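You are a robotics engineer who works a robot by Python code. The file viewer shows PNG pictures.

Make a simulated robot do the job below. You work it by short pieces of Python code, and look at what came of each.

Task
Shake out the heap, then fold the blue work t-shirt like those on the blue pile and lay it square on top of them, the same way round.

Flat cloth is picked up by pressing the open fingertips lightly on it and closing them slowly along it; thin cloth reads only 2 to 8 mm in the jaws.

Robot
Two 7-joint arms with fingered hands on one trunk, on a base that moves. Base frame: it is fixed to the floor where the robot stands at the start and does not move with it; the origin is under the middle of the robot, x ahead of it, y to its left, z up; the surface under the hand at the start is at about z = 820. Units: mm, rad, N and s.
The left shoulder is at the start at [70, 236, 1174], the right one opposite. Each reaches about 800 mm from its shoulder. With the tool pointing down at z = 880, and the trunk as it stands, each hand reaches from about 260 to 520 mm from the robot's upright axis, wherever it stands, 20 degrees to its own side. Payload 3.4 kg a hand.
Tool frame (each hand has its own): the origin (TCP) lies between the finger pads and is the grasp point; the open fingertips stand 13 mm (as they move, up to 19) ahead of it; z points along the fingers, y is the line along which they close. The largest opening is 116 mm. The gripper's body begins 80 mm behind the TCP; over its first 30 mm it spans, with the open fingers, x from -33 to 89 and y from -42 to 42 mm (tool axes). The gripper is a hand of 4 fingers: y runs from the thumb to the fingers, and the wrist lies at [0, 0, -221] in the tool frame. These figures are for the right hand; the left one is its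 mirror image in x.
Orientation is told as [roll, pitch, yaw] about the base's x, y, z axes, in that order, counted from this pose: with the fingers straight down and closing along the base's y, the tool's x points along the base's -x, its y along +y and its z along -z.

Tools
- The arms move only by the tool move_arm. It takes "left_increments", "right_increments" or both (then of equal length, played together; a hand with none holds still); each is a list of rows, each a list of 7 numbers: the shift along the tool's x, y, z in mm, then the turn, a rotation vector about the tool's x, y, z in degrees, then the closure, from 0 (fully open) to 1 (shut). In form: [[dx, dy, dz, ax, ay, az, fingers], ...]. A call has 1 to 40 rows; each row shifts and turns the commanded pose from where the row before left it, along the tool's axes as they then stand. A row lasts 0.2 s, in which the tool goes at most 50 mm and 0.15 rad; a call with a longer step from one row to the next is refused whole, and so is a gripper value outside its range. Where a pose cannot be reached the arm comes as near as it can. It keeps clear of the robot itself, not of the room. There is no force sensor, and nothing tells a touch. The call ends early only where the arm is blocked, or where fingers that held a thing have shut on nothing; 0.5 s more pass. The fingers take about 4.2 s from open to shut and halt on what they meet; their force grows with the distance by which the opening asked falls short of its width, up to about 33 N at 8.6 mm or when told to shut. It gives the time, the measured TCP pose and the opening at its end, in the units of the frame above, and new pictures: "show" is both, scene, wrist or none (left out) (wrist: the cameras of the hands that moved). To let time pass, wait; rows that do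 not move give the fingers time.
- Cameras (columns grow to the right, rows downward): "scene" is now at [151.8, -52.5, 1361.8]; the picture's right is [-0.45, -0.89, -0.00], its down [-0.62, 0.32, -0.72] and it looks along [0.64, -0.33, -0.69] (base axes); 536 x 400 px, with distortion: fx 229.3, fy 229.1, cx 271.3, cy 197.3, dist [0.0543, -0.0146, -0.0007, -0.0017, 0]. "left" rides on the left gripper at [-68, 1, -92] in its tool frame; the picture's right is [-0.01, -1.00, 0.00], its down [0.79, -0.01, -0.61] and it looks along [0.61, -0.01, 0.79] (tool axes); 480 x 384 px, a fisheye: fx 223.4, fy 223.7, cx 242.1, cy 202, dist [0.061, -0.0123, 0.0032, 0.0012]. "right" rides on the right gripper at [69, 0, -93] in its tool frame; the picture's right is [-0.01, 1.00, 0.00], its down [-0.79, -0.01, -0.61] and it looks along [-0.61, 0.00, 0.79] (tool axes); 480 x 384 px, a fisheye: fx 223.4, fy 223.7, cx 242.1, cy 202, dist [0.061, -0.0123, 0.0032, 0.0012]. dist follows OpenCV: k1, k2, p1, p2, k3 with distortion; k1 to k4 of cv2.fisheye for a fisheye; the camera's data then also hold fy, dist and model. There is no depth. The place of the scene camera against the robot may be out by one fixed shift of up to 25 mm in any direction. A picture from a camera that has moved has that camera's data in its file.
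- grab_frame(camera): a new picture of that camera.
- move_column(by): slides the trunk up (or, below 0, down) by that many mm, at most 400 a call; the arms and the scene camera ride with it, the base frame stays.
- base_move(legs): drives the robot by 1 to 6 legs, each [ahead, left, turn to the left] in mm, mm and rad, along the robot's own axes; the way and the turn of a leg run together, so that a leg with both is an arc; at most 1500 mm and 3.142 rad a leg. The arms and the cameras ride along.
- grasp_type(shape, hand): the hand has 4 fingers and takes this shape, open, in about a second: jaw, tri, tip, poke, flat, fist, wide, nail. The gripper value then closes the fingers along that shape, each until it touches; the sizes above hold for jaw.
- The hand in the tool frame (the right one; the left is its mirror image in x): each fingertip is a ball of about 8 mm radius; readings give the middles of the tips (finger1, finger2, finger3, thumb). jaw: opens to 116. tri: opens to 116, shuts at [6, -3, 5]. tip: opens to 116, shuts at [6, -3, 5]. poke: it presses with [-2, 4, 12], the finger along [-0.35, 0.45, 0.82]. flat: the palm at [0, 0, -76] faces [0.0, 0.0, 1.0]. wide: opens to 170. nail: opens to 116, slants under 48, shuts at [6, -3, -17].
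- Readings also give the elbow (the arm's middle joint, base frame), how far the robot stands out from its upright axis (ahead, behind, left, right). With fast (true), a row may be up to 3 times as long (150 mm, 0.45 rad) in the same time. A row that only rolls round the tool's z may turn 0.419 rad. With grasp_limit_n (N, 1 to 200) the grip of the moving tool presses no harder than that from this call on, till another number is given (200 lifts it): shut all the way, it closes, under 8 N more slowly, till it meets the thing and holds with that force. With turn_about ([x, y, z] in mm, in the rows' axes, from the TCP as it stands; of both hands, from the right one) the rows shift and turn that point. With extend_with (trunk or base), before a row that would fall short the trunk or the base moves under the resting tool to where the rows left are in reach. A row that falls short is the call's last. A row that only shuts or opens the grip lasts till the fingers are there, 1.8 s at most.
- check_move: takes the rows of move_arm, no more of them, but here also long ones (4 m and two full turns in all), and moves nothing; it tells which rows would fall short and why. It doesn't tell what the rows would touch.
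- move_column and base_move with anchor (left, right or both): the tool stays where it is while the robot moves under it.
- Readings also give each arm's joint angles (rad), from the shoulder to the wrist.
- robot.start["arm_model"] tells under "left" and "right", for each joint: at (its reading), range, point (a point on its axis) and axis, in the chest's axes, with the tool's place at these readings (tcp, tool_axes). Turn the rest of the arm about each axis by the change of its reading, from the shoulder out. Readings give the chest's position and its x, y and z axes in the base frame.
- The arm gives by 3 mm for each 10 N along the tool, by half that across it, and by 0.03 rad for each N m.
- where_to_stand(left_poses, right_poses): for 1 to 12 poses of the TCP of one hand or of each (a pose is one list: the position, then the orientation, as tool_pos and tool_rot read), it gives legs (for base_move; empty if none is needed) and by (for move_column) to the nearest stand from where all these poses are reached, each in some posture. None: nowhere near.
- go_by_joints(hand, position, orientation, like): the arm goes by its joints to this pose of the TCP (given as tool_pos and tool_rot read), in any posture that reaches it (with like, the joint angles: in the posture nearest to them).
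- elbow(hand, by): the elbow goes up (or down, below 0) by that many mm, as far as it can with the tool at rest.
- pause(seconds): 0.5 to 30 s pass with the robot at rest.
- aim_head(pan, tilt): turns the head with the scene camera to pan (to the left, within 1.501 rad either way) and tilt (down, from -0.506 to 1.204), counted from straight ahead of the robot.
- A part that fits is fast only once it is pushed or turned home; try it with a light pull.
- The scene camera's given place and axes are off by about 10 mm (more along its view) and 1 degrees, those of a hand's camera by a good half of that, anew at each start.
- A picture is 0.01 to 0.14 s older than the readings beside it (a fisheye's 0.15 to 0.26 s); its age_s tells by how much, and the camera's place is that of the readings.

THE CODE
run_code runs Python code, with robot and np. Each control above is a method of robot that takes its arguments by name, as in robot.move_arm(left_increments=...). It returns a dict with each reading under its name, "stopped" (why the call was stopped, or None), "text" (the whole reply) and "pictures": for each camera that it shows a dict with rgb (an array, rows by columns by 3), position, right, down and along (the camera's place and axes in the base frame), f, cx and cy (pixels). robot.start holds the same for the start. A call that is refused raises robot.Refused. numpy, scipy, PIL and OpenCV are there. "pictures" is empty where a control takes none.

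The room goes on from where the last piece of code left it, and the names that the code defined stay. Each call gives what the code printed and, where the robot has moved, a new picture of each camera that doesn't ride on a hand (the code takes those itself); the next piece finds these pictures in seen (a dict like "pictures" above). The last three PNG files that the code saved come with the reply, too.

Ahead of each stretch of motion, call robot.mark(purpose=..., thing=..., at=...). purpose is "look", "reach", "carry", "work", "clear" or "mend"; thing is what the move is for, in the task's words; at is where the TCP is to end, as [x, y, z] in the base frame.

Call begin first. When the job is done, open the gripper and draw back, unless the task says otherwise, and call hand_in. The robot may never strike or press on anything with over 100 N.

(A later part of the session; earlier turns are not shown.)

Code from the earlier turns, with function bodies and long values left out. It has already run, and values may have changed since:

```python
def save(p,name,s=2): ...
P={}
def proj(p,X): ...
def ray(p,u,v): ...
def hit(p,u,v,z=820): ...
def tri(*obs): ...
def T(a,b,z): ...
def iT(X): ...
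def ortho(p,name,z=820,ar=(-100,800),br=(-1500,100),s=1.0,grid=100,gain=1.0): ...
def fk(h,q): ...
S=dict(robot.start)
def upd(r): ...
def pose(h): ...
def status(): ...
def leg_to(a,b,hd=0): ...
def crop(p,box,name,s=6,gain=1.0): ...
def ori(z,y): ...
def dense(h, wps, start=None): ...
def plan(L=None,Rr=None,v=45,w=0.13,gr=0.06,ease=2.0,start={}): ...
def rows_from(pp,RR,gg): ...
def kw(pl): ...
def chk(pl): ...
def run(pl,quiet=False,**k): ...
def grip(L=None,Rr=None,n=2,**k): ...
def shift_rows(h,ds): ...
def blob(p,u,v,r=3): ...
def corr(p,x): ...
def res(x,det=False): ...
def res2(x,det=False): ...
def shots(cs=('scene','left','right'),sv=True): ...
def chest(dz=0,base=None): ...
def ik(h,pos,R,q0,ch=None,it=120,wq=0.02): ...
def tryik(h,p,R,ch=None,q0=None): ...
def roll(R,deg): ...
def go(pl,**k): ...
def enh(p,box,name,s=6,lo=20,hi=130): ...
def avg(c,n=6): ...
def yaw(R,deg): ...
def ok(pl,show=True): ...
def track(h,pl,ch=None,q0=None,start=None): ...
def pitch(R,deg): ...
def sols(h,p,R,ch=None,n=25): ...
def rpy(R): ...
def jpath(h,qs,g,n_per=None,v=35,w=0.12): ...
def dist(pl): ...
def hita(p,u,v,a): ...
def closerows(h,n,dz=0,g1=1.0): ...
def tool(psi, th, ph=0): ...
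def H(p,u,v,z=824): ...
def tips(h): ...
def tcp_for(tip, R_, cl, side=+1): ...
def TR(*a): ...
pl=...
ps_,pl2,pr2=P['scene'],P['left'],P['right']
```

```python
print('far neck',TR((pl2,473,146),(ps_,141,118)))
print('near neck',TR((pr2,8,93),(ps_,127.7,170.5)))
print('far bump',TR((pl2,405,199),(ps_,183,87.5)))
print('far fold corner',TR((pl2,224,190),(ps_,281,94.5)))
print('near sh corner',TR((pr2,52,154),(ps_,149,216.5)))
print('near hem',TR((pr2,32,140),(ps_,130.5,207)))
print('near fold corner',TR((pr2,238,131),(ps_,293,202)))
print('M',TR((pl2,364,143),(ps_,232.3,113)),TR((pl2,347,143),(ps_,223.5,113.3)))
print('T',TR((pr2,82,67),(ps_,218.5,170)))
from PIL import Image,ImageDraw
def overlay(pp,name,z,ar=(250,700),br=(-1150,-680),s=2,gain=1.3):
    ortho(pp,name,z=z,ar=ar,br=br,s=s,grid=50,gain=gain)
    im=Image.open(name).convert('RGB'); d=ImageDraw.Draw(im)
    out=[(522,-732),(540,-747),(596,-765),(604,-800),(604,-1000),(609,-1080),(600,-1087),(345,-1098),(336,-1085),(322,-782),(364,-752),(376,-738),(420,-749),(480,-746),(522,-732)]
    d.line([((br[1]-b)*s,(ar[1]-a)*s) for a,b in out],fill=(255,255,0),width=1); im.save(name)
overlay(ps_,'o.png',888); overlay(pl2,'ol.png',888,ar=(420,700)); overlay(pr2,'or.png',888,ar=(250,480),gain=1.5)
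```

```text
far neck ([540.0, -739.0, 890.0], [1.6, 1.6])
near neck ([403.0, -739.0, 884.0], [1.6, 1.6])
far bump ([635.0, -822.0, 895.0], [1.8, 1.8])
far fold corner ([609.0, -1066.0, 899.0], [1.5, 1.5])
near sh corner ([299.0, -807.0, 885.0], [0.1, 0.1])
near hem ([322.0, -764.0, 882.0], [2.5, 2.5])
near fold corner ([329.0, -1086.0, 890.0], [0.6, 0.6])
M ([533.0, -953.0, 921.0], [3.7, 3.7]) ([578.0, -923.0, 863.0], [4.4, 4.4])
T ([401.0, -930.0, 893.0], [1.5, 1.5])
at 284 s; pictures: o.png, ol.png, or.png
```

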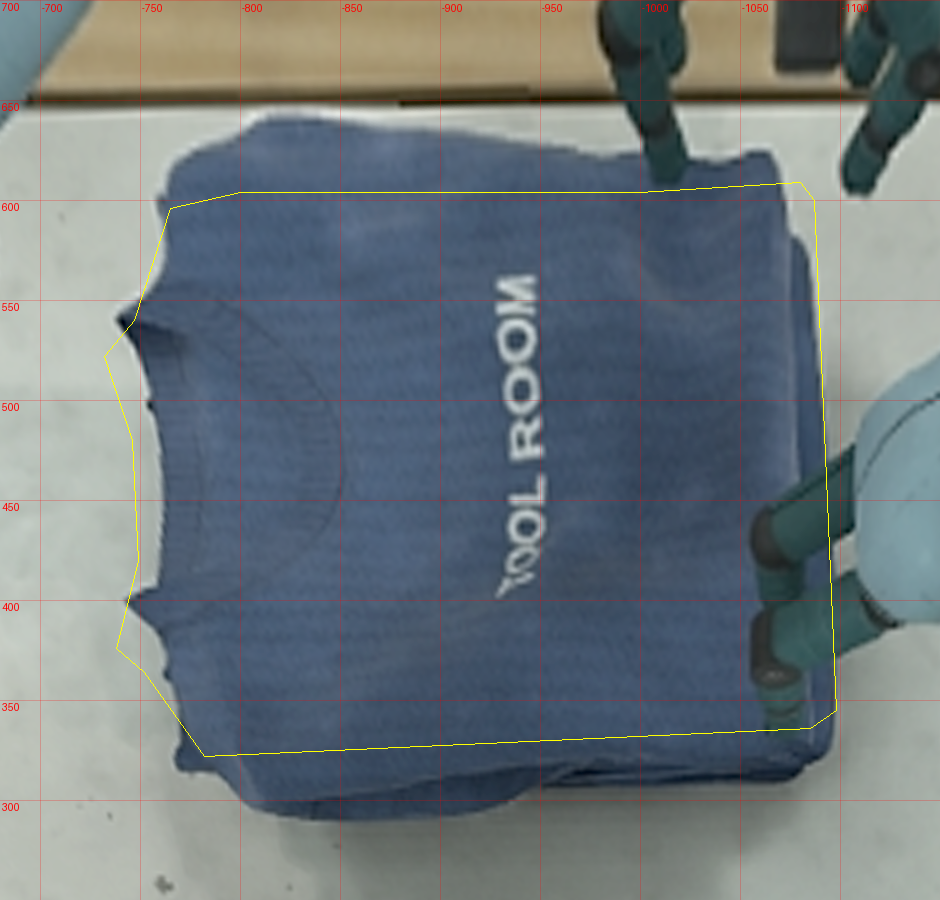

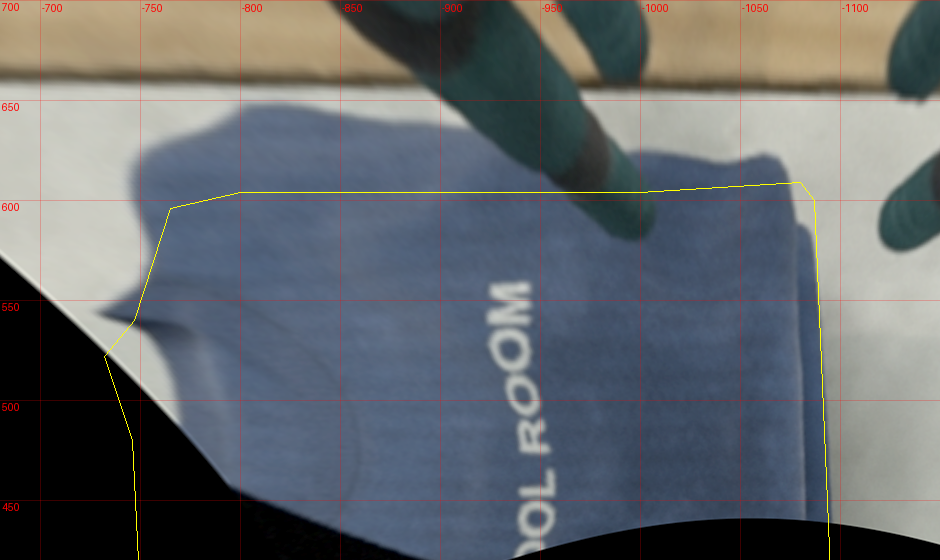

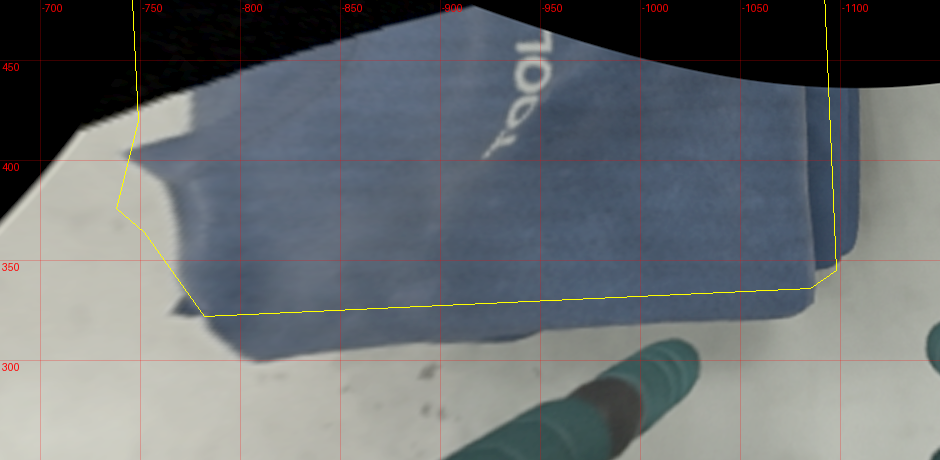

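```python
print('pile near fold corner',TR((pr2,262,99),(ps_,298,203)),'far',TR((pl2,207,165),(ps_,288.5,108)))
print('near bulge',TR((pr2,110,145),(ps_,215,216)), [H(ps_,190,220,z).tolist() for z in (865,875,885)],[H(pr2,100,146,z).tolist() for z in (865,875,885)])
qL=np.array(S['left_joint angles']); qR=np.array(S['right_joint angles'])
for bb in (-1039,-940):
    chf=chest(base=(2,bb,0,1174)); print(bb)
    tryik('left',(672,-858,892),tool(-90,0,17),chf,qL); tryik('left',(622,-858,892),tool(-90,0,12),chf,qL)
    tryik('right',(262,-862,886),tool(-90,0,-8),chf,qR); tryik('right',(302,-862,886),tool(-90,0,-8),chf,qR)
enh(avg('scene',6),(120,75,310,230),'s5.png',6,30,140)
```

```text
pile near fold corner ([348.0, -1102.0, 840.0], [0.3, 0.3]) far ([604.0, -1086.0, 863.0], [0.6, 0.6])
near bulge ([305.0, -928.0, 877.0], [2.6, 2.6]) [[299.0, -878.0, 865.0], [295.0, -882.0, 875.0], [292.0, -885.0, 885.0]] [[300.0, -895.0, 865.0], [304.0, -906.0, 875.0], [309.0, -917.0, 885.0]]
-1039
left (672, -858, 892) q [ 1.31  0.35 -1.29  0.89  1.12 -1.31 -1.04] err 0 0.0 el [ 329. -733. 1114.]
left (622, -858, 892) q [ 1.33  0.49 -1.38  1.16  1.22 -1.39 -0.91] err 0 0.0 el [ 318. -696. 1119.]
right (262, -862, 886) q [ 1.48 -0.31 -1.72  1.43 -1.5   1.41  0.16] err 0 0.0 el [  320. -1163.  1148.]
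right (302, -862, 886) q [ 1.48 -0.31 -1.71  1.31 -1.48  1.43  0.03] err 0 0.0 el [  320. -1164.  1148.]
-940
left (672, -858, 892) q [ 1.35  0.06 -1.32  0.67  1.08 -1.3  -0.96] err 0 0.0 el [ 339. -714. 1121.]
left (622, -858, 892) q [ 1.36  0.23 -1.41  1.    1.19 -1.4  -0.8 ] err 0 0.0 el [ 337. -669. 1121.]
right (262, -862, 886) q [ 1.58  0.03 -1.79  1.87 -1.49  1.32  0.24] err 0 0.0 el [  344. -1155.  1171.]
right (302, -862, 886) q [ 1.57  0.05 -1.78  1.75 -1.47  1.35  0.1 ] err 0 0.0 el [  344. -1160.  1169.]
at 284 s; pictures: s5.png
```

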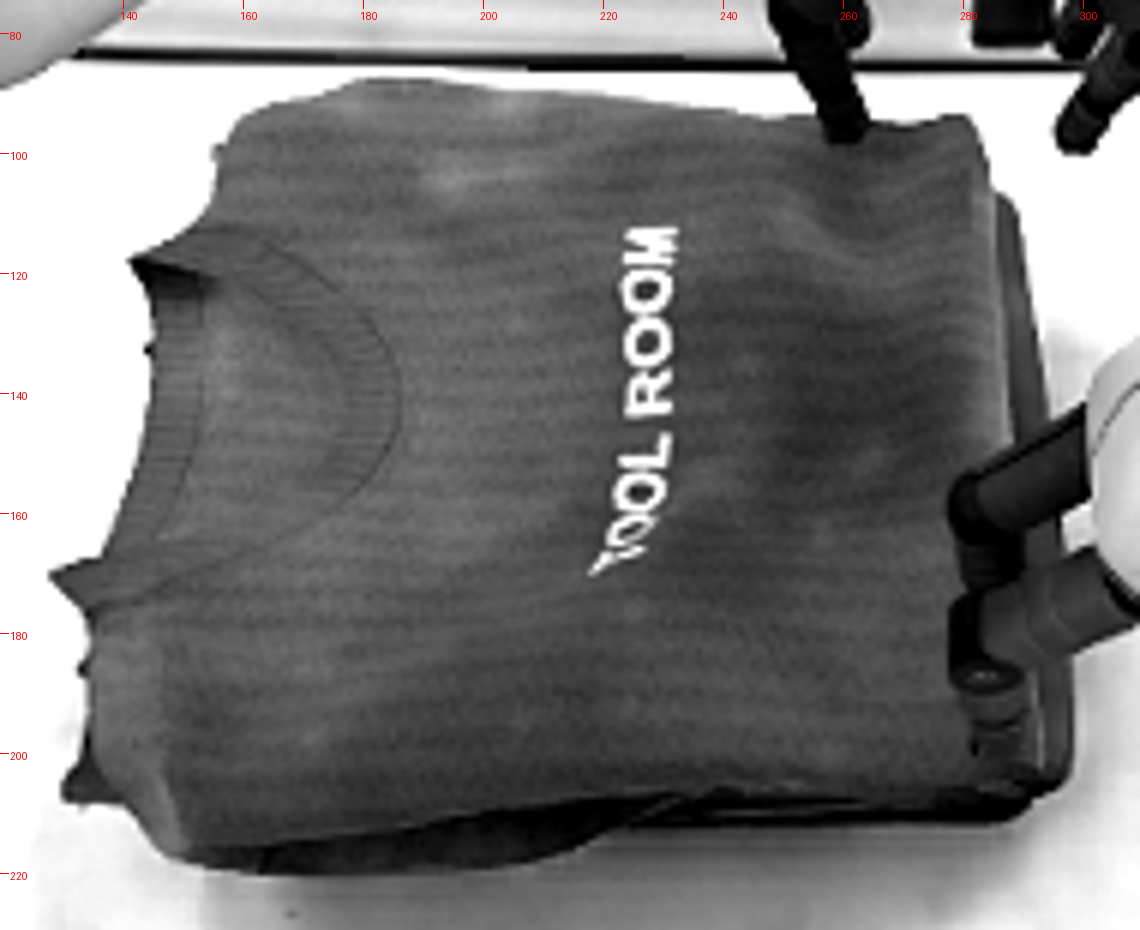

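```python
robot.mark(purpose="reach",thing="blue work t-shirt",at=T(263,-862,869).tolist())
RLp=tool(-90,0,15); RRp=tool(-90,0,0)
pl=plan(L=[((655,-900,960),tool(-90,0,14),0.36),((674,-860,915),RLp,0.31),((674,-858,888),RLp,0.31)],Rr=[((272,-915,950),RRp,0.36),((262,-864,900),RRp,0.31),((262,-862,869),RRp,0.31)],v=36,w=0.12)
go(pl)
shots(['left','right','scene'],sv=False)
ps_,pl2,pr2=P['scene'],P['left'],P['right']
print(tips('left'),tips('right'))
crop(P['left'],(0,0,480,384),'l2.png',2,1.4)
crop(P['right'],(0,0,480,384),'r2.png',2,1.4)
```

```text
t 288.0 base [    2. -1039.] head 0.0 chest z 1174.8 stopped None
left [ 674.7 -858.9  886.7] z [ 0.25 -0.01 -0.97] y [ 0.   -1.    0.01] w 79.6 q [ 1.28  0.32 -1.19  0.85  1.06 -1.36 -1.08] el [ 333. -742. 1108.]
right [ 262.2 -861.6  868.7] z [-0.  0. -1.] y [-0. -1.  0.] w 79.9 q [ 1.66 -0.39 -1.88  1.51 -1.46  1.23  0.3 ] el [  317. -1146.  1189.]
[[ 658. -907.  877.]
 [ 694. -906.  888.]
 [ 694. -811.  886.]
 [ 657. -812.  877.]] [[ 281. -909.  863.]
 [ 243. -908.  863.]
 [ 243. -813.  863.]
 [ 280. -814.  864.]]
at 288 s; pictures: scene, l2.png, r2.png
```

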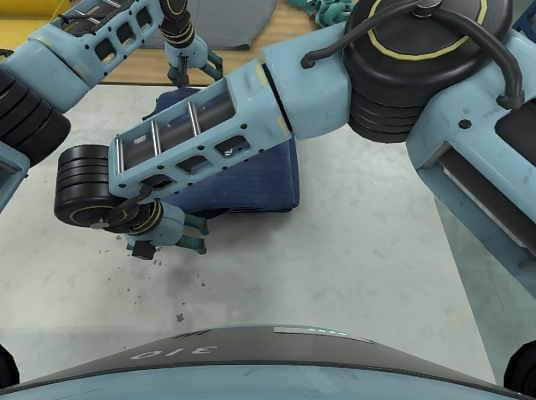

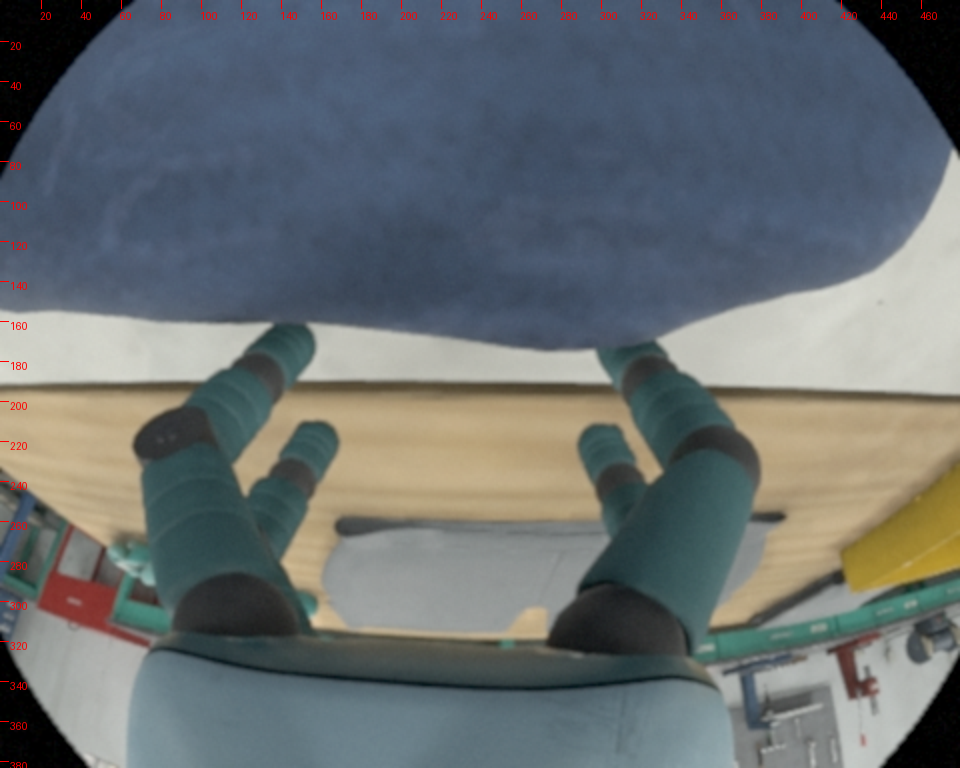

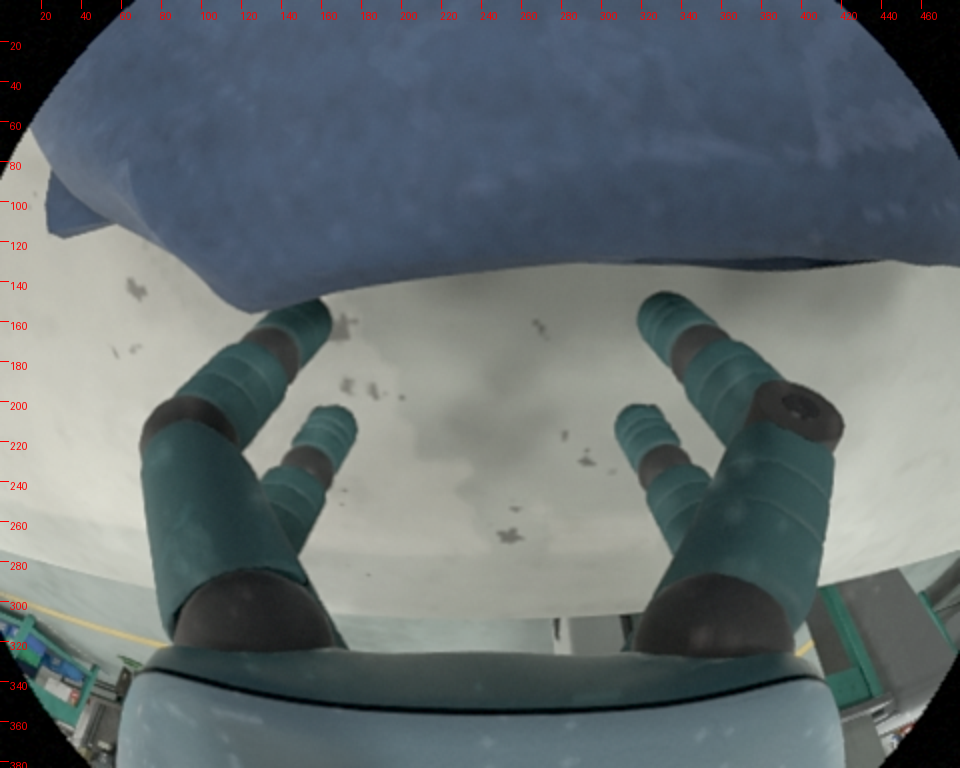

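```python
robot.mark(purpose="work",thing="blue work t-shirt",at=T(305,-868,885).tolist())
pl=plan(L=[((653,-860,890),RLp,0.31),((637,-861,892),RLp,0.31),((625,-861,893),RLp,0.31)],Rr=[((279,-866,874),RRp,0.31),((294,-868,881),RRp,0.31),((305,-868,885),RRp,0.31)],v=8,w=0.1)
go(pl)
shots(['left','right','scene'],sv=False)
ps_,pl2,pr2=P['scene'],P['left'],P['right']
print(tips('left'),tips('right'))
crop(P['left'],(0,0,480,384),'l2.png',2,1.4)
crop(P['right'],(0,0,480,384),'r2.png',2,1.4)
```

```text
t 290.3 base [    2. -1039.] head 0.0 chest z 1173.6 stopped None
left [ 624.1 -860.6  893.7] z [ 0.26  0.   -0.96] y [ 0. -1. -0.] w 79.6 q [ 1.23  0.52 -1.24  1.28  1.07 -1.43 -0.87] el [ 312. -688. 1099.]
right [ 303.9 -867.5  886. ] z [ 0.  0. -1.] y [ 0.01 -1.    0.  ] w 79.9 q [ 1.68 -0.32 -1.85  1.46 -1.43  1.27  0.17] el [  324. -1161.  1194.]
[[ 608. -909.  884.]
 [ 644. -908.  895.]
 [ 643. -813.  894.]
 [ 607. -814.  884.]] [[ 323. -914.  881.]
 [ 286. -914.  881.]
 [ 284. -819.  880.]
 [ 321. -819.  881.]]
at 290 s; pictures: scene, l2.png, r2.png
```

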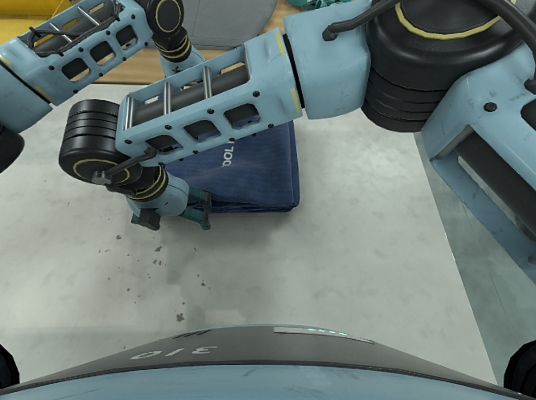

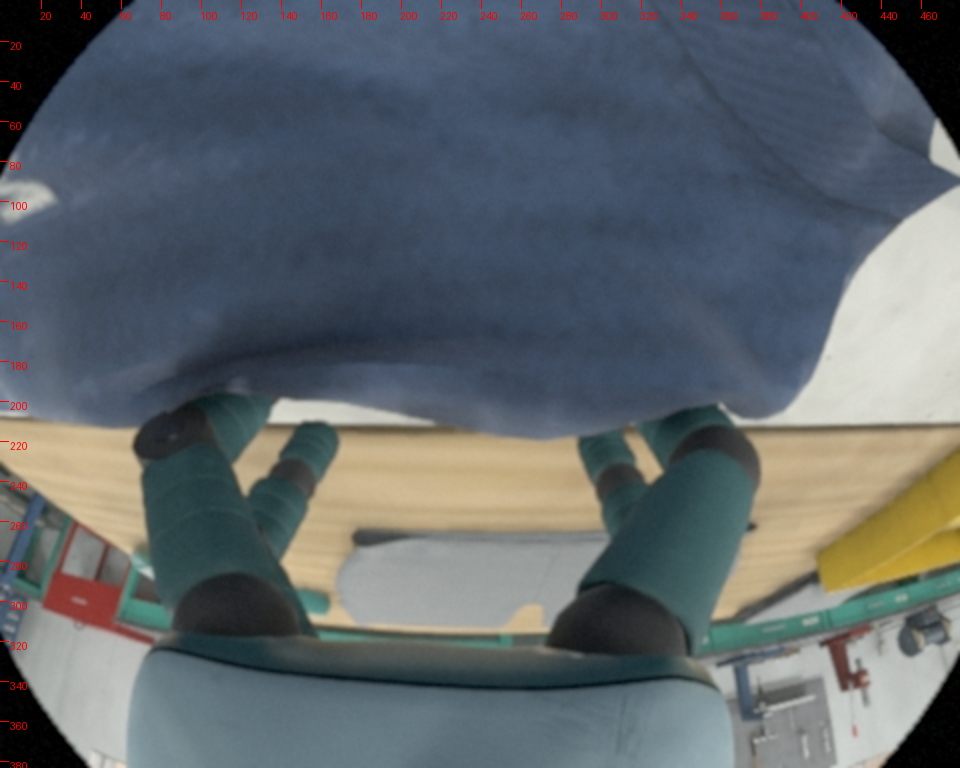

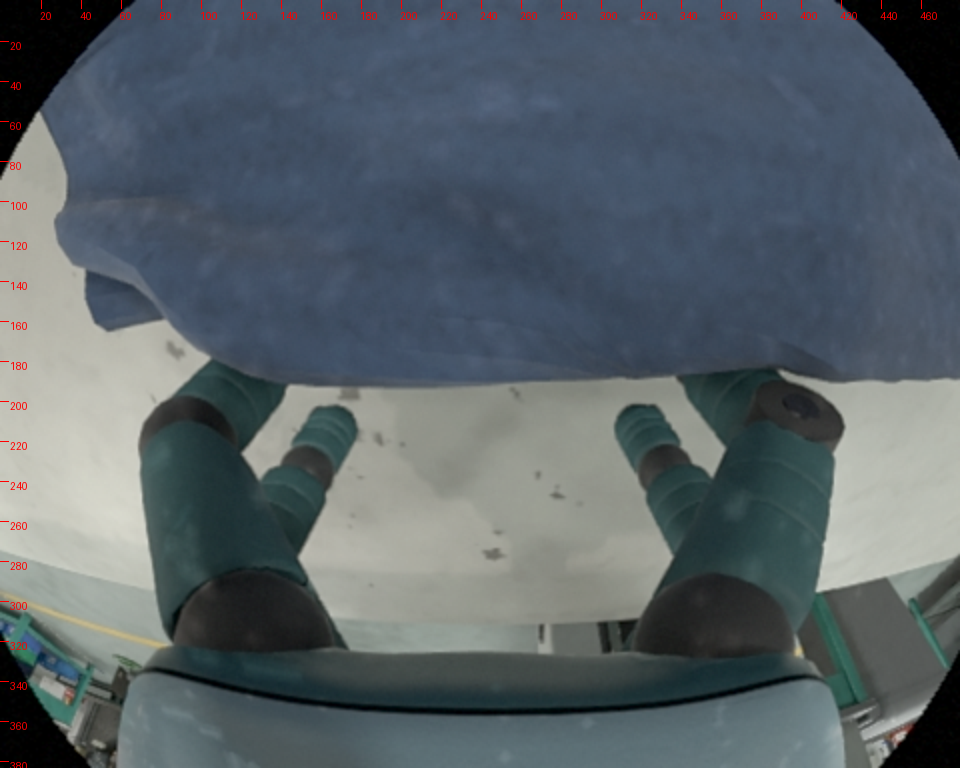

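```python
for z in (890,900,910,920):
    print(z,'far',H(pl2,270,218,z),H(pl2,140,199,z),H(pl2,30,211,z),H(pl2,380,208,z),'neck',H(pl2,479,89,z),'| near',H(pr2,220,192,z),H(pr2,125,187,z),H(pr2,440,190,z),'hem',H(pr2,53,164,z))
enh(avg('scene',6),(120,75,310,240),'s5.png',6,30,140)
enh(pl2,(0,60,480,280),'l3.png',3,30,130)
enh(pr2,(0,40,480,260),'r3.png',3,30,130)
```

```text
890 far [ 633. -838.  890.] [ 615. -913.  890.] [  629. -1020.   890.] [ 624. -767.  890.] neck [ 536. -752.  890.] | near [ 315. -857.  890.] [ 318. -807.  890.] [ 319. -991.  890.] hem [ 335. -762.  890.]
900 far [ 618. -841.  900.] [ 602. -905.  900.] [ 614. -998.  900.] [ 610. -780.  900.] neck [ 534. -766.  900.] | near [ 322. -859.  900.] [ 325. -813.  900.] [ 326. -978.  900.] hem [ 340. -774.  900.]
910 far [ 603. -843.  910.] [ 589. -898.  910.] [ 600. -976.  910.] [ 596. -792.  910.] neck [ 532. -781.  910.] | near [ 329. -860.  910.] [ 332. -820.  910.] [ 332. -964.  910.] hem [ 345. -786.  910.]
920 far [ 588. -846.  920.] [ 577. -890.  920.] [ 585. -954.  920.] [ 582. -804.  920.] neck [ 530. -795.  920.] | near [ 336. -861.  920.] [ 338. -827.  920.] [ 339. -951.  920.] hem [ 349. -797.  920.]
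at 290 s; pictures: s5.png, l3.png, r3.png
```

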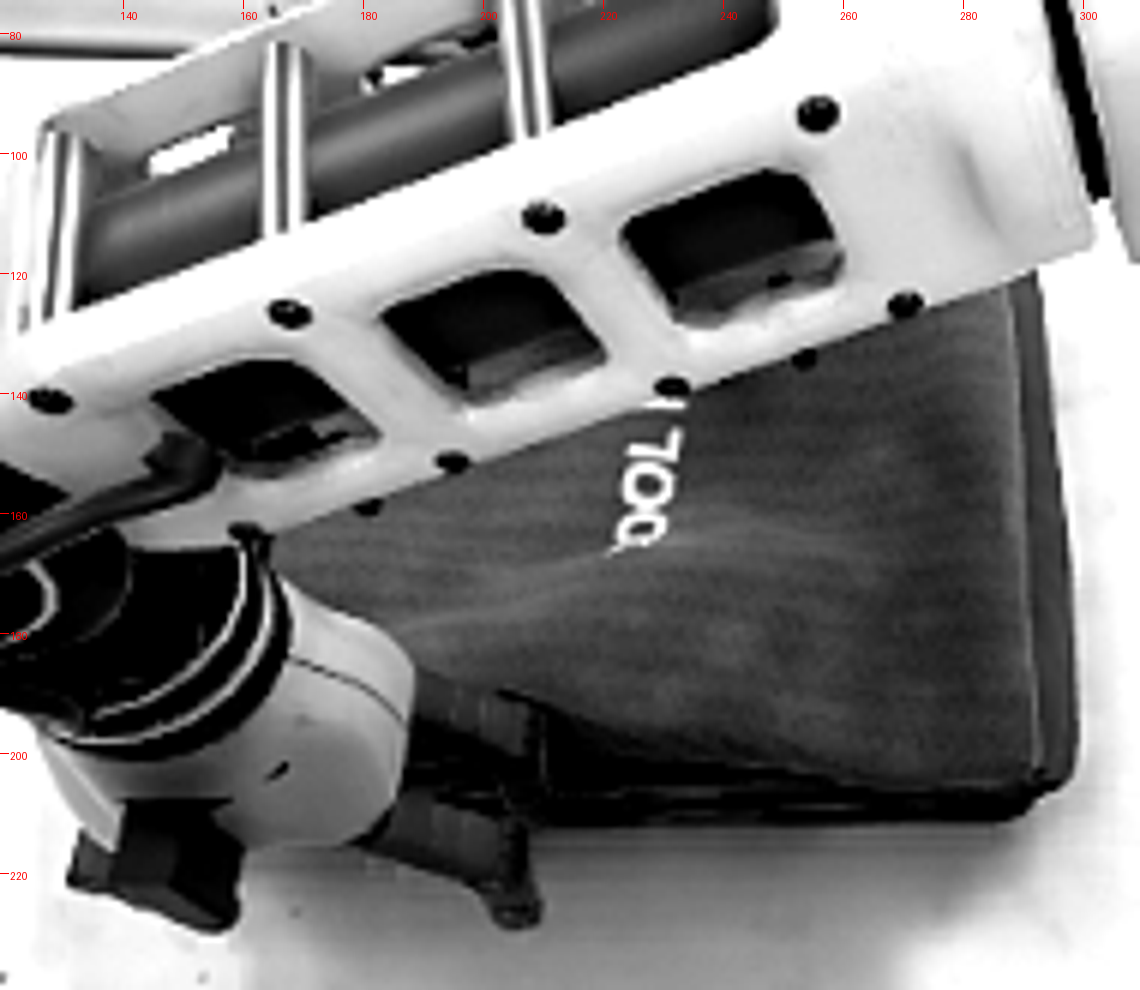

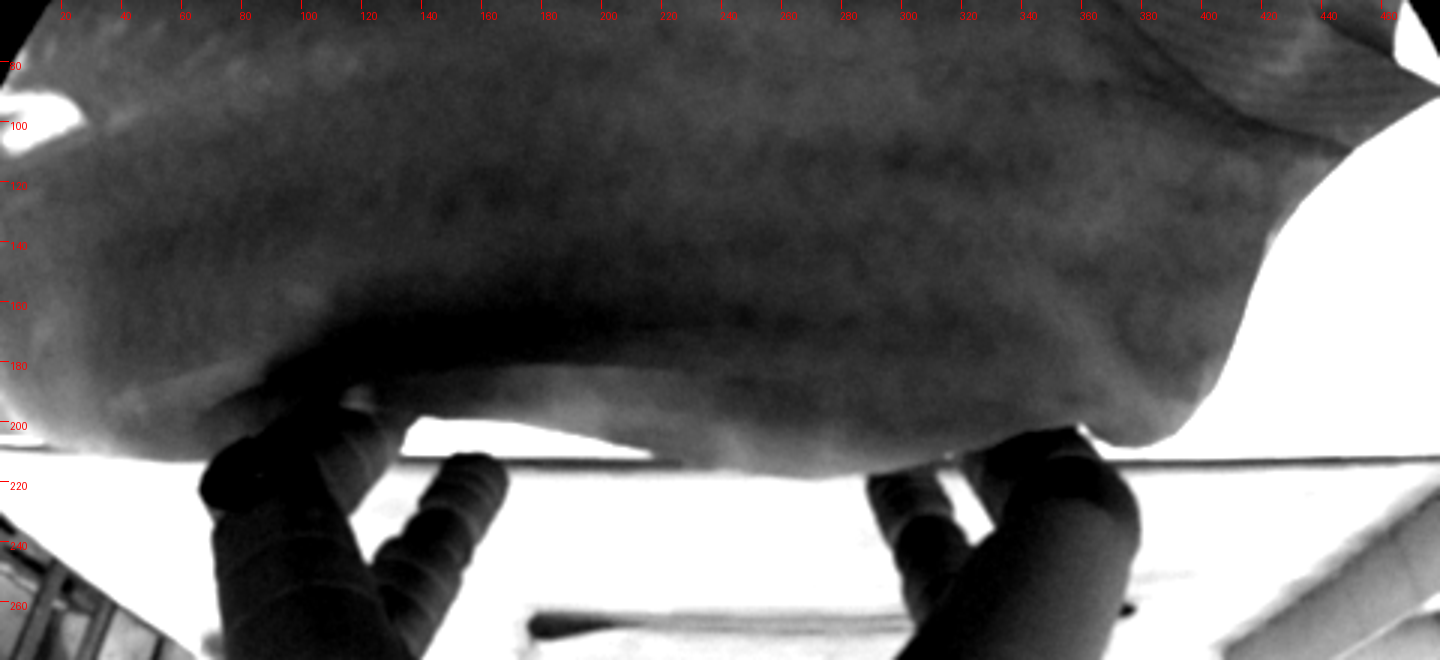

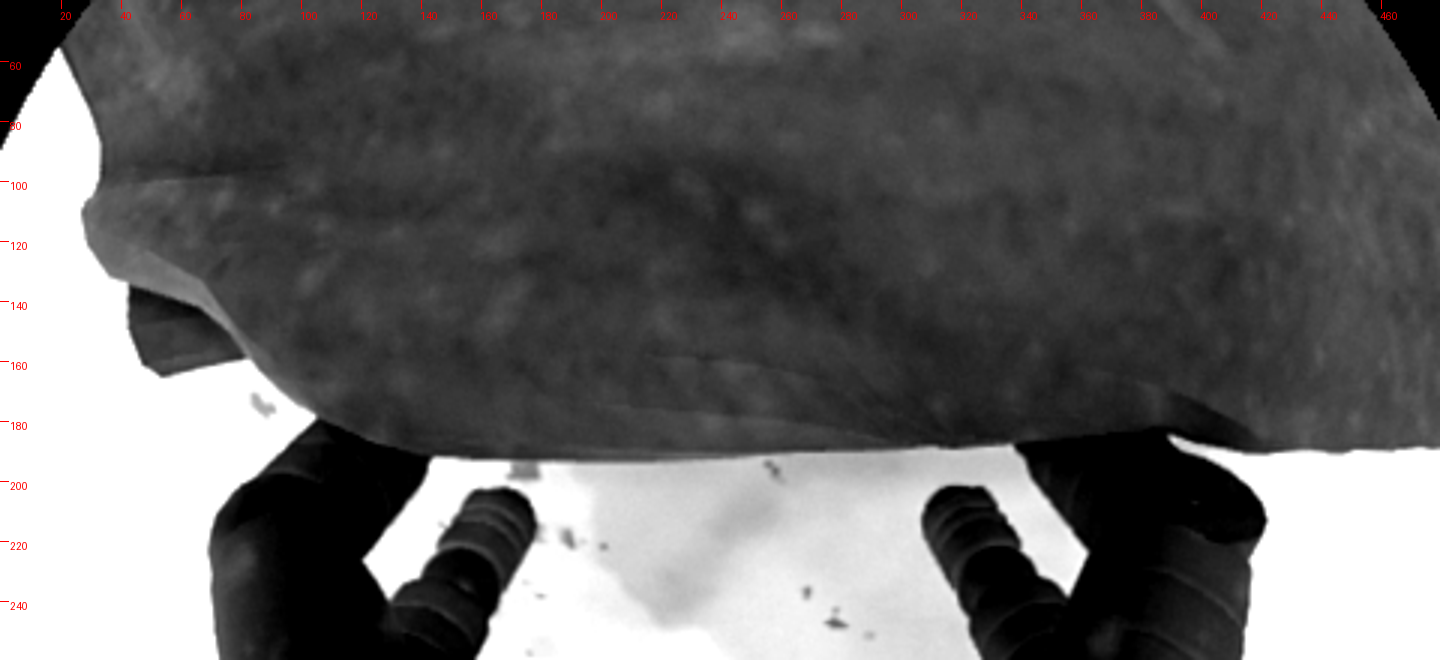

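```python
robot.mark(purpose="clear",thing="blue work t-shirt",at=T(262,-868,875).tolist())
pl=plan(L=[((640,-861,888),RLp,0.31),((674,-861,888),RLp,0.31)],Rr=[((291,-868,879),RRp,0.31),((263,-868,875),RRp,0.31)],v=10,w=0.1)
go(pl)
pl_old,pr_old=pl2,pr2
shots(['left','right','scene'],sv=False)
ps_,pl2,pr2=P['scene'],P['left'],P['right']
crop(P['left'],(0,0,480,384),'l2.png',2,1.4)
crop(P['right'],(0,0,480,384),'r2.png',2,1.4)
```

```text
t 292.4 base [    2. -1039.] head 0.0 chest z 1173.6 stopped None
left [ 674.4 -860.9  887.2] z [ 0.26 -0.   -0.97] y [-0. -1.  0.] w 79.6 q [ 1.29  0.32 -1.23  0.86  1.08 -1.35 -1.06] el [ 334. -742. 1109.]
right [ 263.9 -868.5  874.1] z [ 0.  0. -1.] y [-0.01 -1.    0.  ] w 78.8 q [ 1.68 -0.36 -1.87  1.55 -1.46  1.24  0.32] el [  320. -1153.  1193.]
at 292 s; pictures: scene, l2.png, r2.png
```

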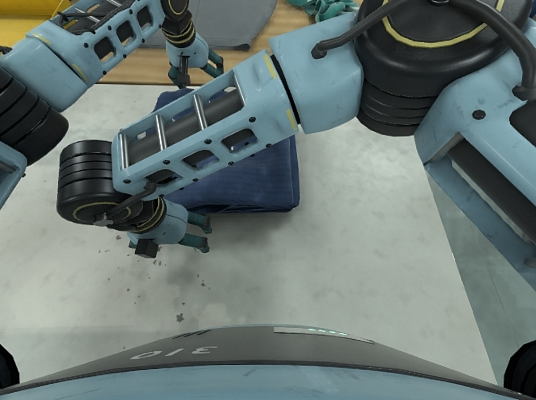

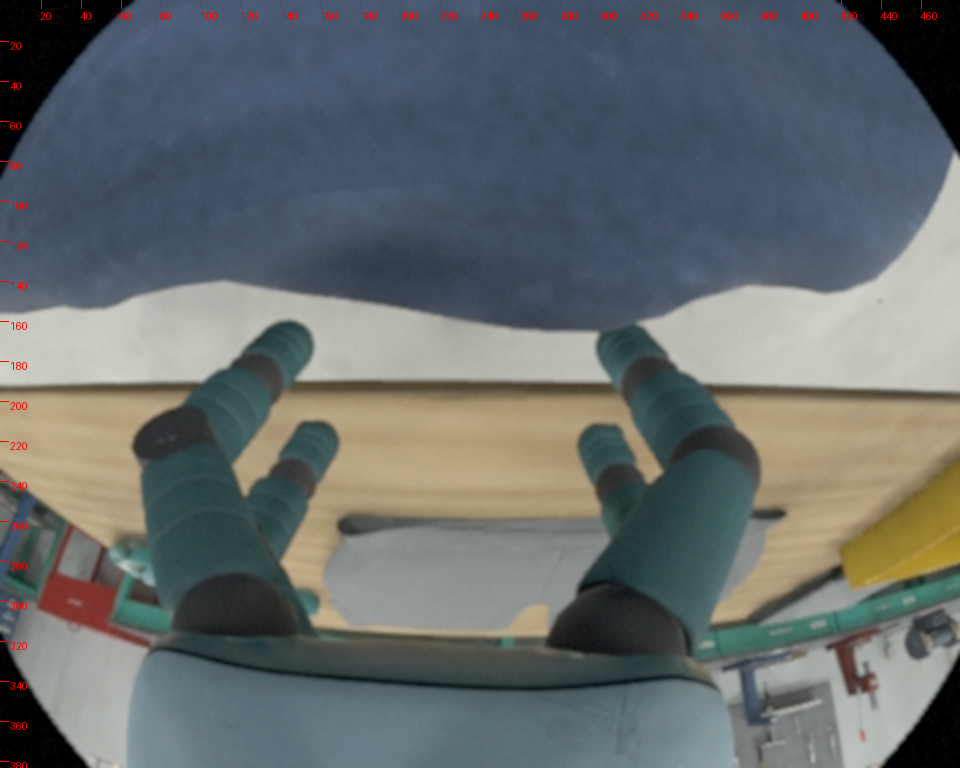

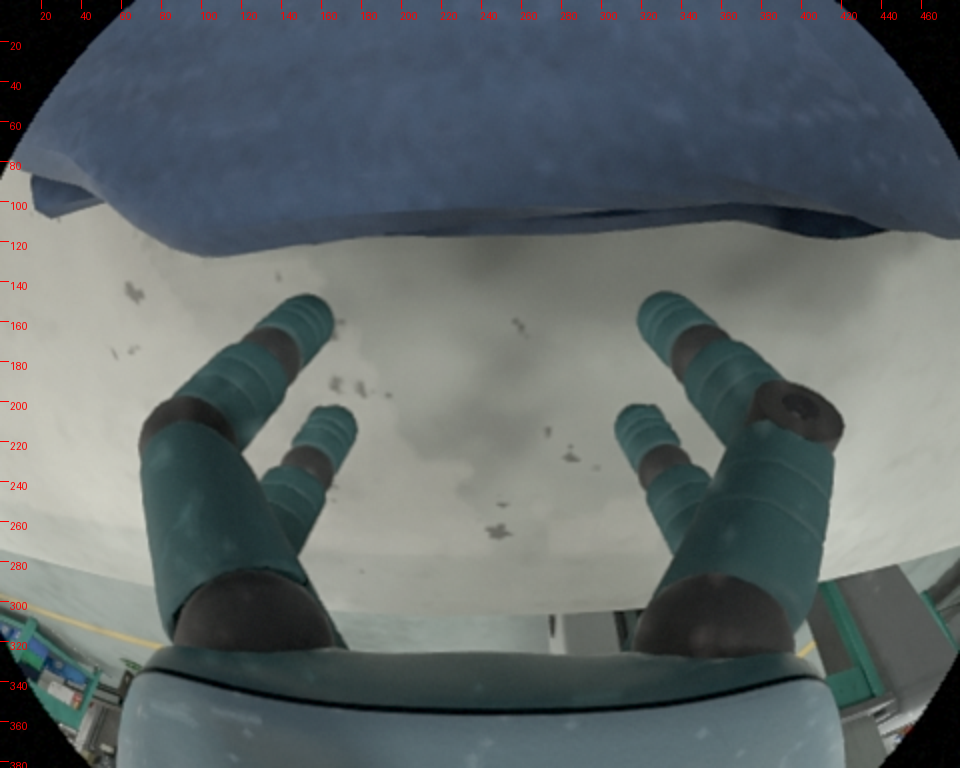

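```python
for z in (875,885,895):
    print(z,'far',H(pl2,290,165,z),H(pl2,200,155,z),H(pl2,110,140,z),H(pl2,415,146,z),H(pl2,40,154,z),'| near',H(pr2,103,128,z),H(pr2,240,117,z),H(pr2,420,118,z),'hem',H(pr2,25,108,z))
print('far bump scene',[H(ps_,186,88.5,z).tolist() for z in (875,885,895)])
enh(avg('scene',6),(120,75,310,240),'s5.png',6,30,140)
```

```text
875 far [ 648. -831.  875.] [ 642. -876.  875.] [ 629. -920.  875.] [ 630. -763.  875.] [ 633. -974.  875.] | near [ 312. -804.  875.] [ 312. -869.  875.] [ 318. -958.  875.] hem [ 331. -754.  875.]
885 far [ 639. -834.  885.] [ 633. -874.  885.] [ 623. -912.  885.] [ 623. -774.  885.] [ 626. -960.  885.] | near [ 315. -811.  885.] [ 315. -869.  885.] [ 320. -949.  885.] hem [ 332. -767.  885.]
895 far [ 630. -837.  895.] [ 625. -871.  895.] [ 616. -905.  895.] [ 616. -785.  895.] [ 618. -945.  895.] | near [ 318. -818.  895.] [ 318. -870.  895.] [ 322. -939.  895.] hem [ 333. -779.  895.]
far bump scene [[652.0, -819.0, 875.0], [640.0, -824.0, 885.0], [628.0, -829.0, 895.0]]
at 292 s; pictures: s5.png
```

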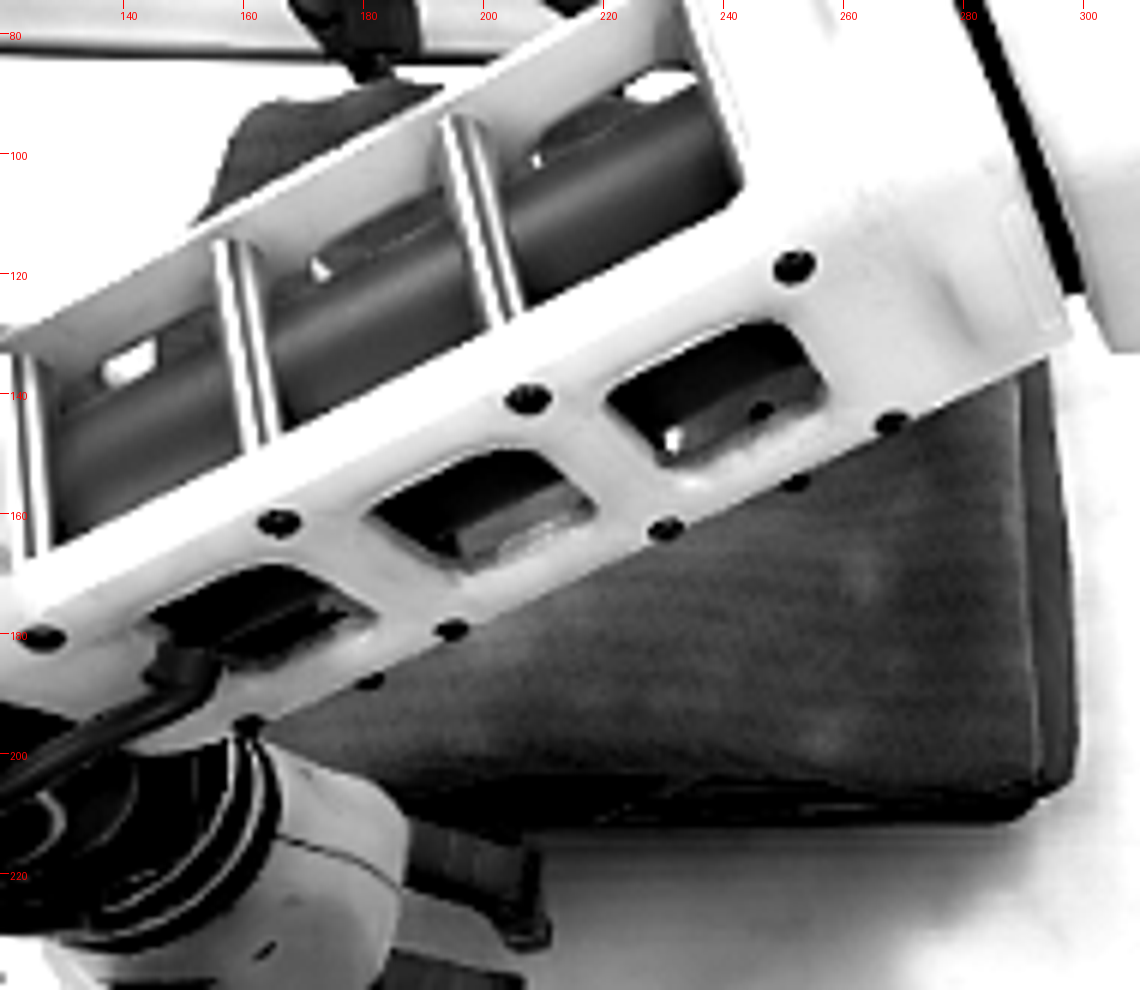

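```python
robot.mark(purpose="work",thing="blue work t-shirt",at=T(615,-838,900).tolist())
pl=plan(L=[((668,-842,897),RLp,0.66),((642,-838,899),RLp,0.7),((614,-838,901),RLp,0.7)],Rr=[((272,-862,879),RRp,0.5),((288,-858,884),RRp,0.5),((301,-858,886),RRp,0.5)],v=8,w=0.1)
go(pl)
shots(['left','right','scene'],sv=False)
ps_,pl2,pr2=P['scene'],P['left'],P['right']
print(tips('left'),tips('right'))
crop(P['left'],(0,0,480,384),'l2.png',2,1.4)
crop(P['right'],(0,0,480,384),'r2.png',2,1.4)
```

```text
t 296.0 base [    2. -1039.] head 0.0 chest z 1173.6 stopped None
left [ 613.7 -838.5  902. ] z [ 0.26 -0.   -0.97] y [-0. -1.  0.] w 34.9 q [ 1.21  0.61 -1.19  1.37  1.08 -1.46 -0.88] el [ 301. -669. 1098.]
right [ 301.4 -857.5  887. ] z [-0. -0. -1.] y [ 0. -1.  0.] w 57.2 q [ 1.68 -0.36 -1.84  1.41 -1.42  1.28  0.17] el [  319. -1152.  1192.]
[[ 596. -863.  893.]
 [ 632. -864.  903.]
 [ 633. -814.  902.]
 [ 596. -812.  892.]] [[ 320. -894.  883.]
 [ 282. -895.  883.]
 [ 281. -820.  882.]
 [ 320. -821.  883.]]
at 296 s; pictures: scene, l2.png, r2.png
```

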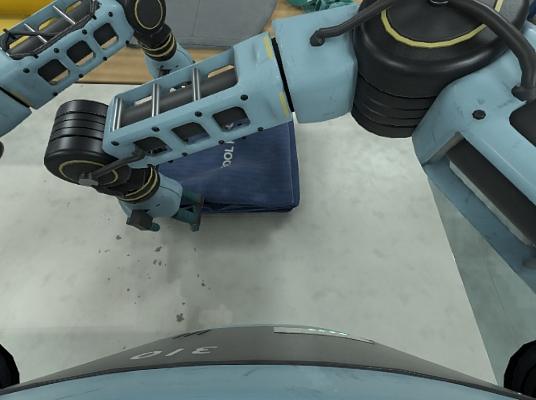

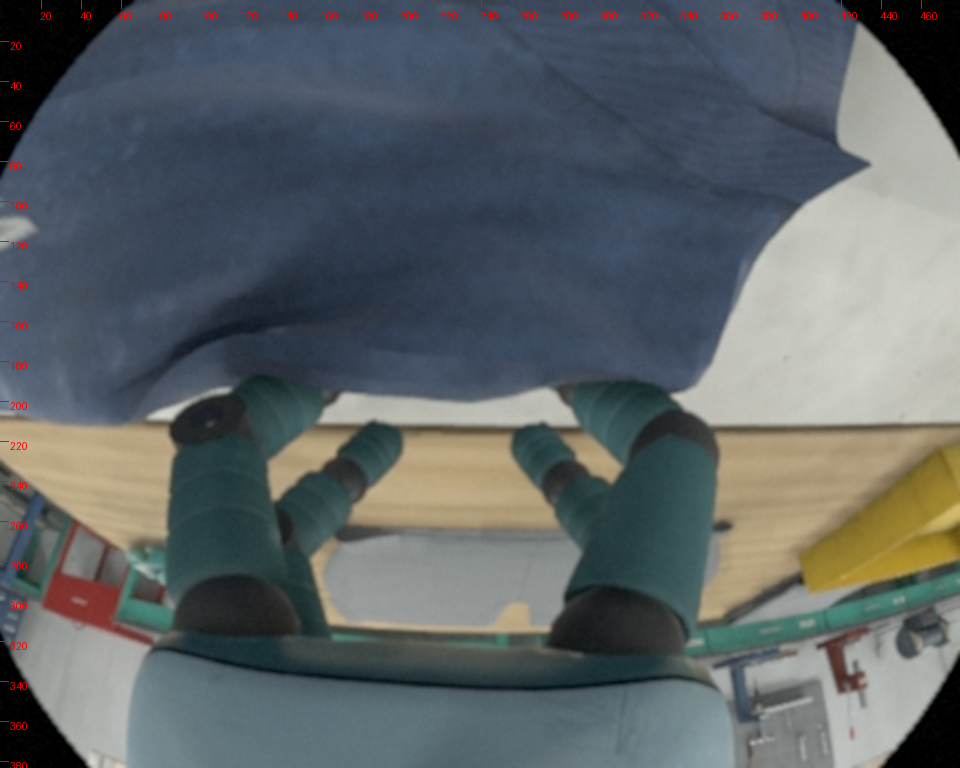

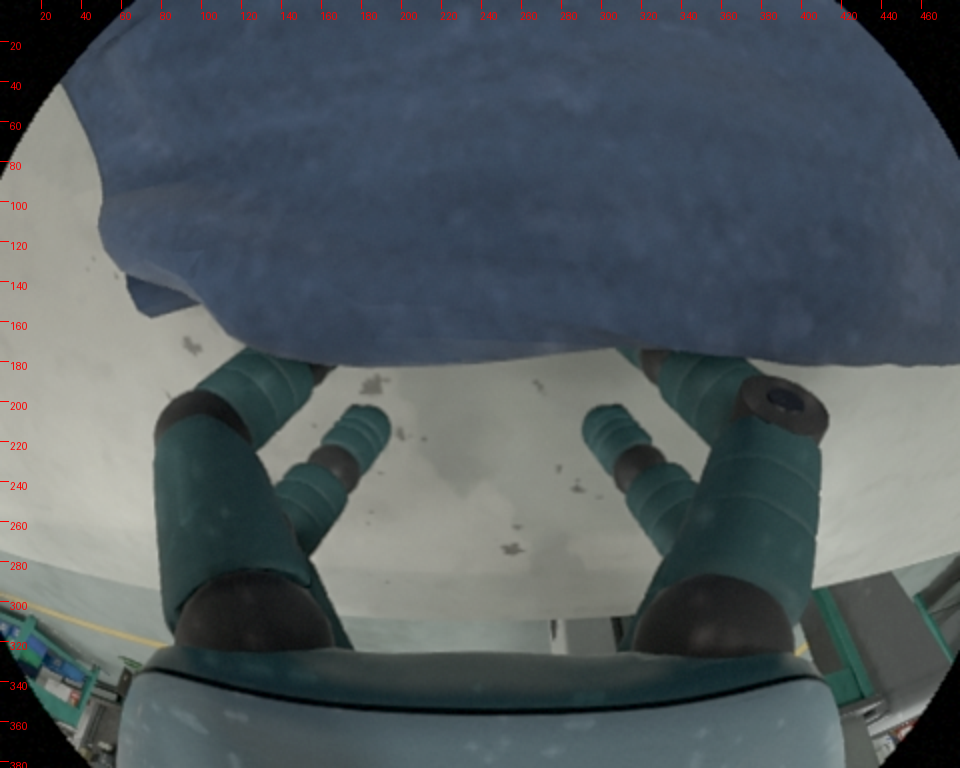

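```python
robot.mark(purpose="clear",thing="blue work t-shirt",at=T(250,-1220,1010).tolist())
pl=plan(L=[((635,-838,896),RLp,0.7),((668,-838,897),RLp,0.68)],Rr=[((286,-858,881),RRp,0.5),((262,-858,881),RRp,0.5)],v=10,w=0.1)
go(pl,quiet=True)
pl=plan(L=[((668,-820,950),RLp,0.5),((600,-640,1020),tool(-90,0,10),0.1)],Rr=[((250,-900,945),RRp,0.4),((250,-1220,1010),RRp,0.1)],v=40,w=0.1)
go(pl)
shots(['left','right','scene'],sv=False)
ps_,pl2,pr2=P['scene'],P['left'],P['right']
crop(P['scene'],(110,70,330,240),'s3.png',5,1.3)
overlay(ps_,'o.png',890)
crop(P['left'],(0,0,480,384),'l2.png',2,1.4)
```

```text
NOT RUN 14 right hand would fall short: row 11, 12, 13, 14 (row 11: joint 4 at its end (1 is at the shoulder); short by 13.0 mm and 0.0 rad; the last pose is in reach with the trunk moved by -100.0 mm; with extend_with the robot looks for a place from which the rows are in reach)
left fingertips at the last pose, as now bent (base frame): [[761.0, -780.0, 1013.0], [795.0, -795.0, 1020.0], [815.0, -746.0, 1019.0], [780.0, -732.0, 1013.0]]
right fingertips at the last pose, as now bent (base frame): [[249.0, -1211.0, 1005.0], [214.0, -1197.0, 1005.0], [242.0, -1129.0, 1004.0], [277.0, -1143.0, 1005.0]]
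Traceback (most recent call last):
  File "code116", line 5, in <module>
    go(pl)
    ~~^^^^
  File "code24", line 6, in go
    print('NOT RUN',n,r['text'][:700]); raise RuntimeError('reach')
                                        ^^^^^^^^^^^^^^^^^^^^^^^^^^^
RuntimeError: reach
at 298 s; pictures: scene
```

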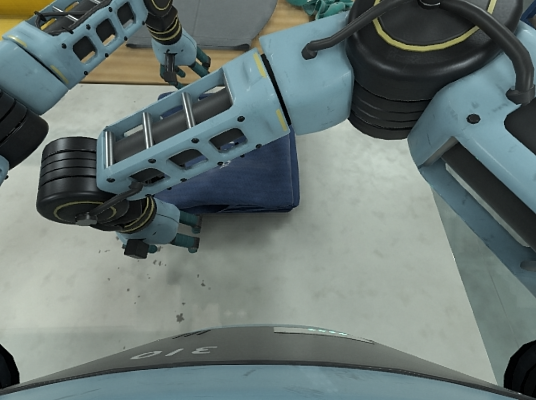

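```python
status()
shots(['left','right','scene'],sv=False)
ps_,pl2,pr2=P['scene'],P['left'],P['right']
crop(P['left'],(0,0,480,384),'l2.png',2,1.4)
crop(P['right'],(0,0,480,384),'r2.png',2,1.4)
def edge(pp,us,z):
    a=pp['rgb'].astype(float); out=[]
    for u in us:
        col=a[:,u].mean(1); blue=(a[:,u,2]-a[:,u,0]>12)&(a[:,u,2]-a[:,u,1]>6)
        v=np.where(blue[:200])[0]
        if len(v): out.append(H(pp,u,v.max()+.5,z)[:2].tolist())
    return out
print('far',edge(pl2,range(20,440,30),895)); print('near',edge(pr2,range(60,470,30),882))
```

```text
t 298.0 base [    2. -1039.] head 0.0 chest z 1173.6 stopped None
left [ 667.7 -837.9  896.1] z [ 0.26  0.   -0.97] y [-0. -1. -0.] w 36.7 q [ 1.28  0.4  -1.19  0.96  1.07 -1.39 -1.07] el [ 327. -720. 1108.]
right [ 261.8 -858.5  880.7] z [ 0.  0. -1.] y [ 0. -1.  0.] w 57.2 q [ 1.68 -0.39 -1.85  1.51 -1.44  1.26  0.3 ] el [  317. -1145.  1193.]
far [[616.0, -950.0], [616.0, -926.0], [615.0, -905.0], [613.0, -887.0], [612.0, -873.0], [612.0, -860.0], [617.0, -849.0], [620.0, -837.0], [618.0, -826.0], [614.0, -814.0], [610.0, -803.0], [607.0, -791.0], [604.0, -778.0], [581.0, -774.0]]
near [[331.0, -774.0], [327.0, -791.0], [319.0, -806.0], [316.0, -820.0], [315.0, -834.0], [316.0, -847.0], [315.0, -859.0], [315.0, -871.0], [316.0, -884.0], [318.0, -897.0], [320.0, -911.0], [325.0, -926.0], [325.0, -944.0], [324.0, -967.0]]
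at 298 s; pictures: l2.png, r2.png
```

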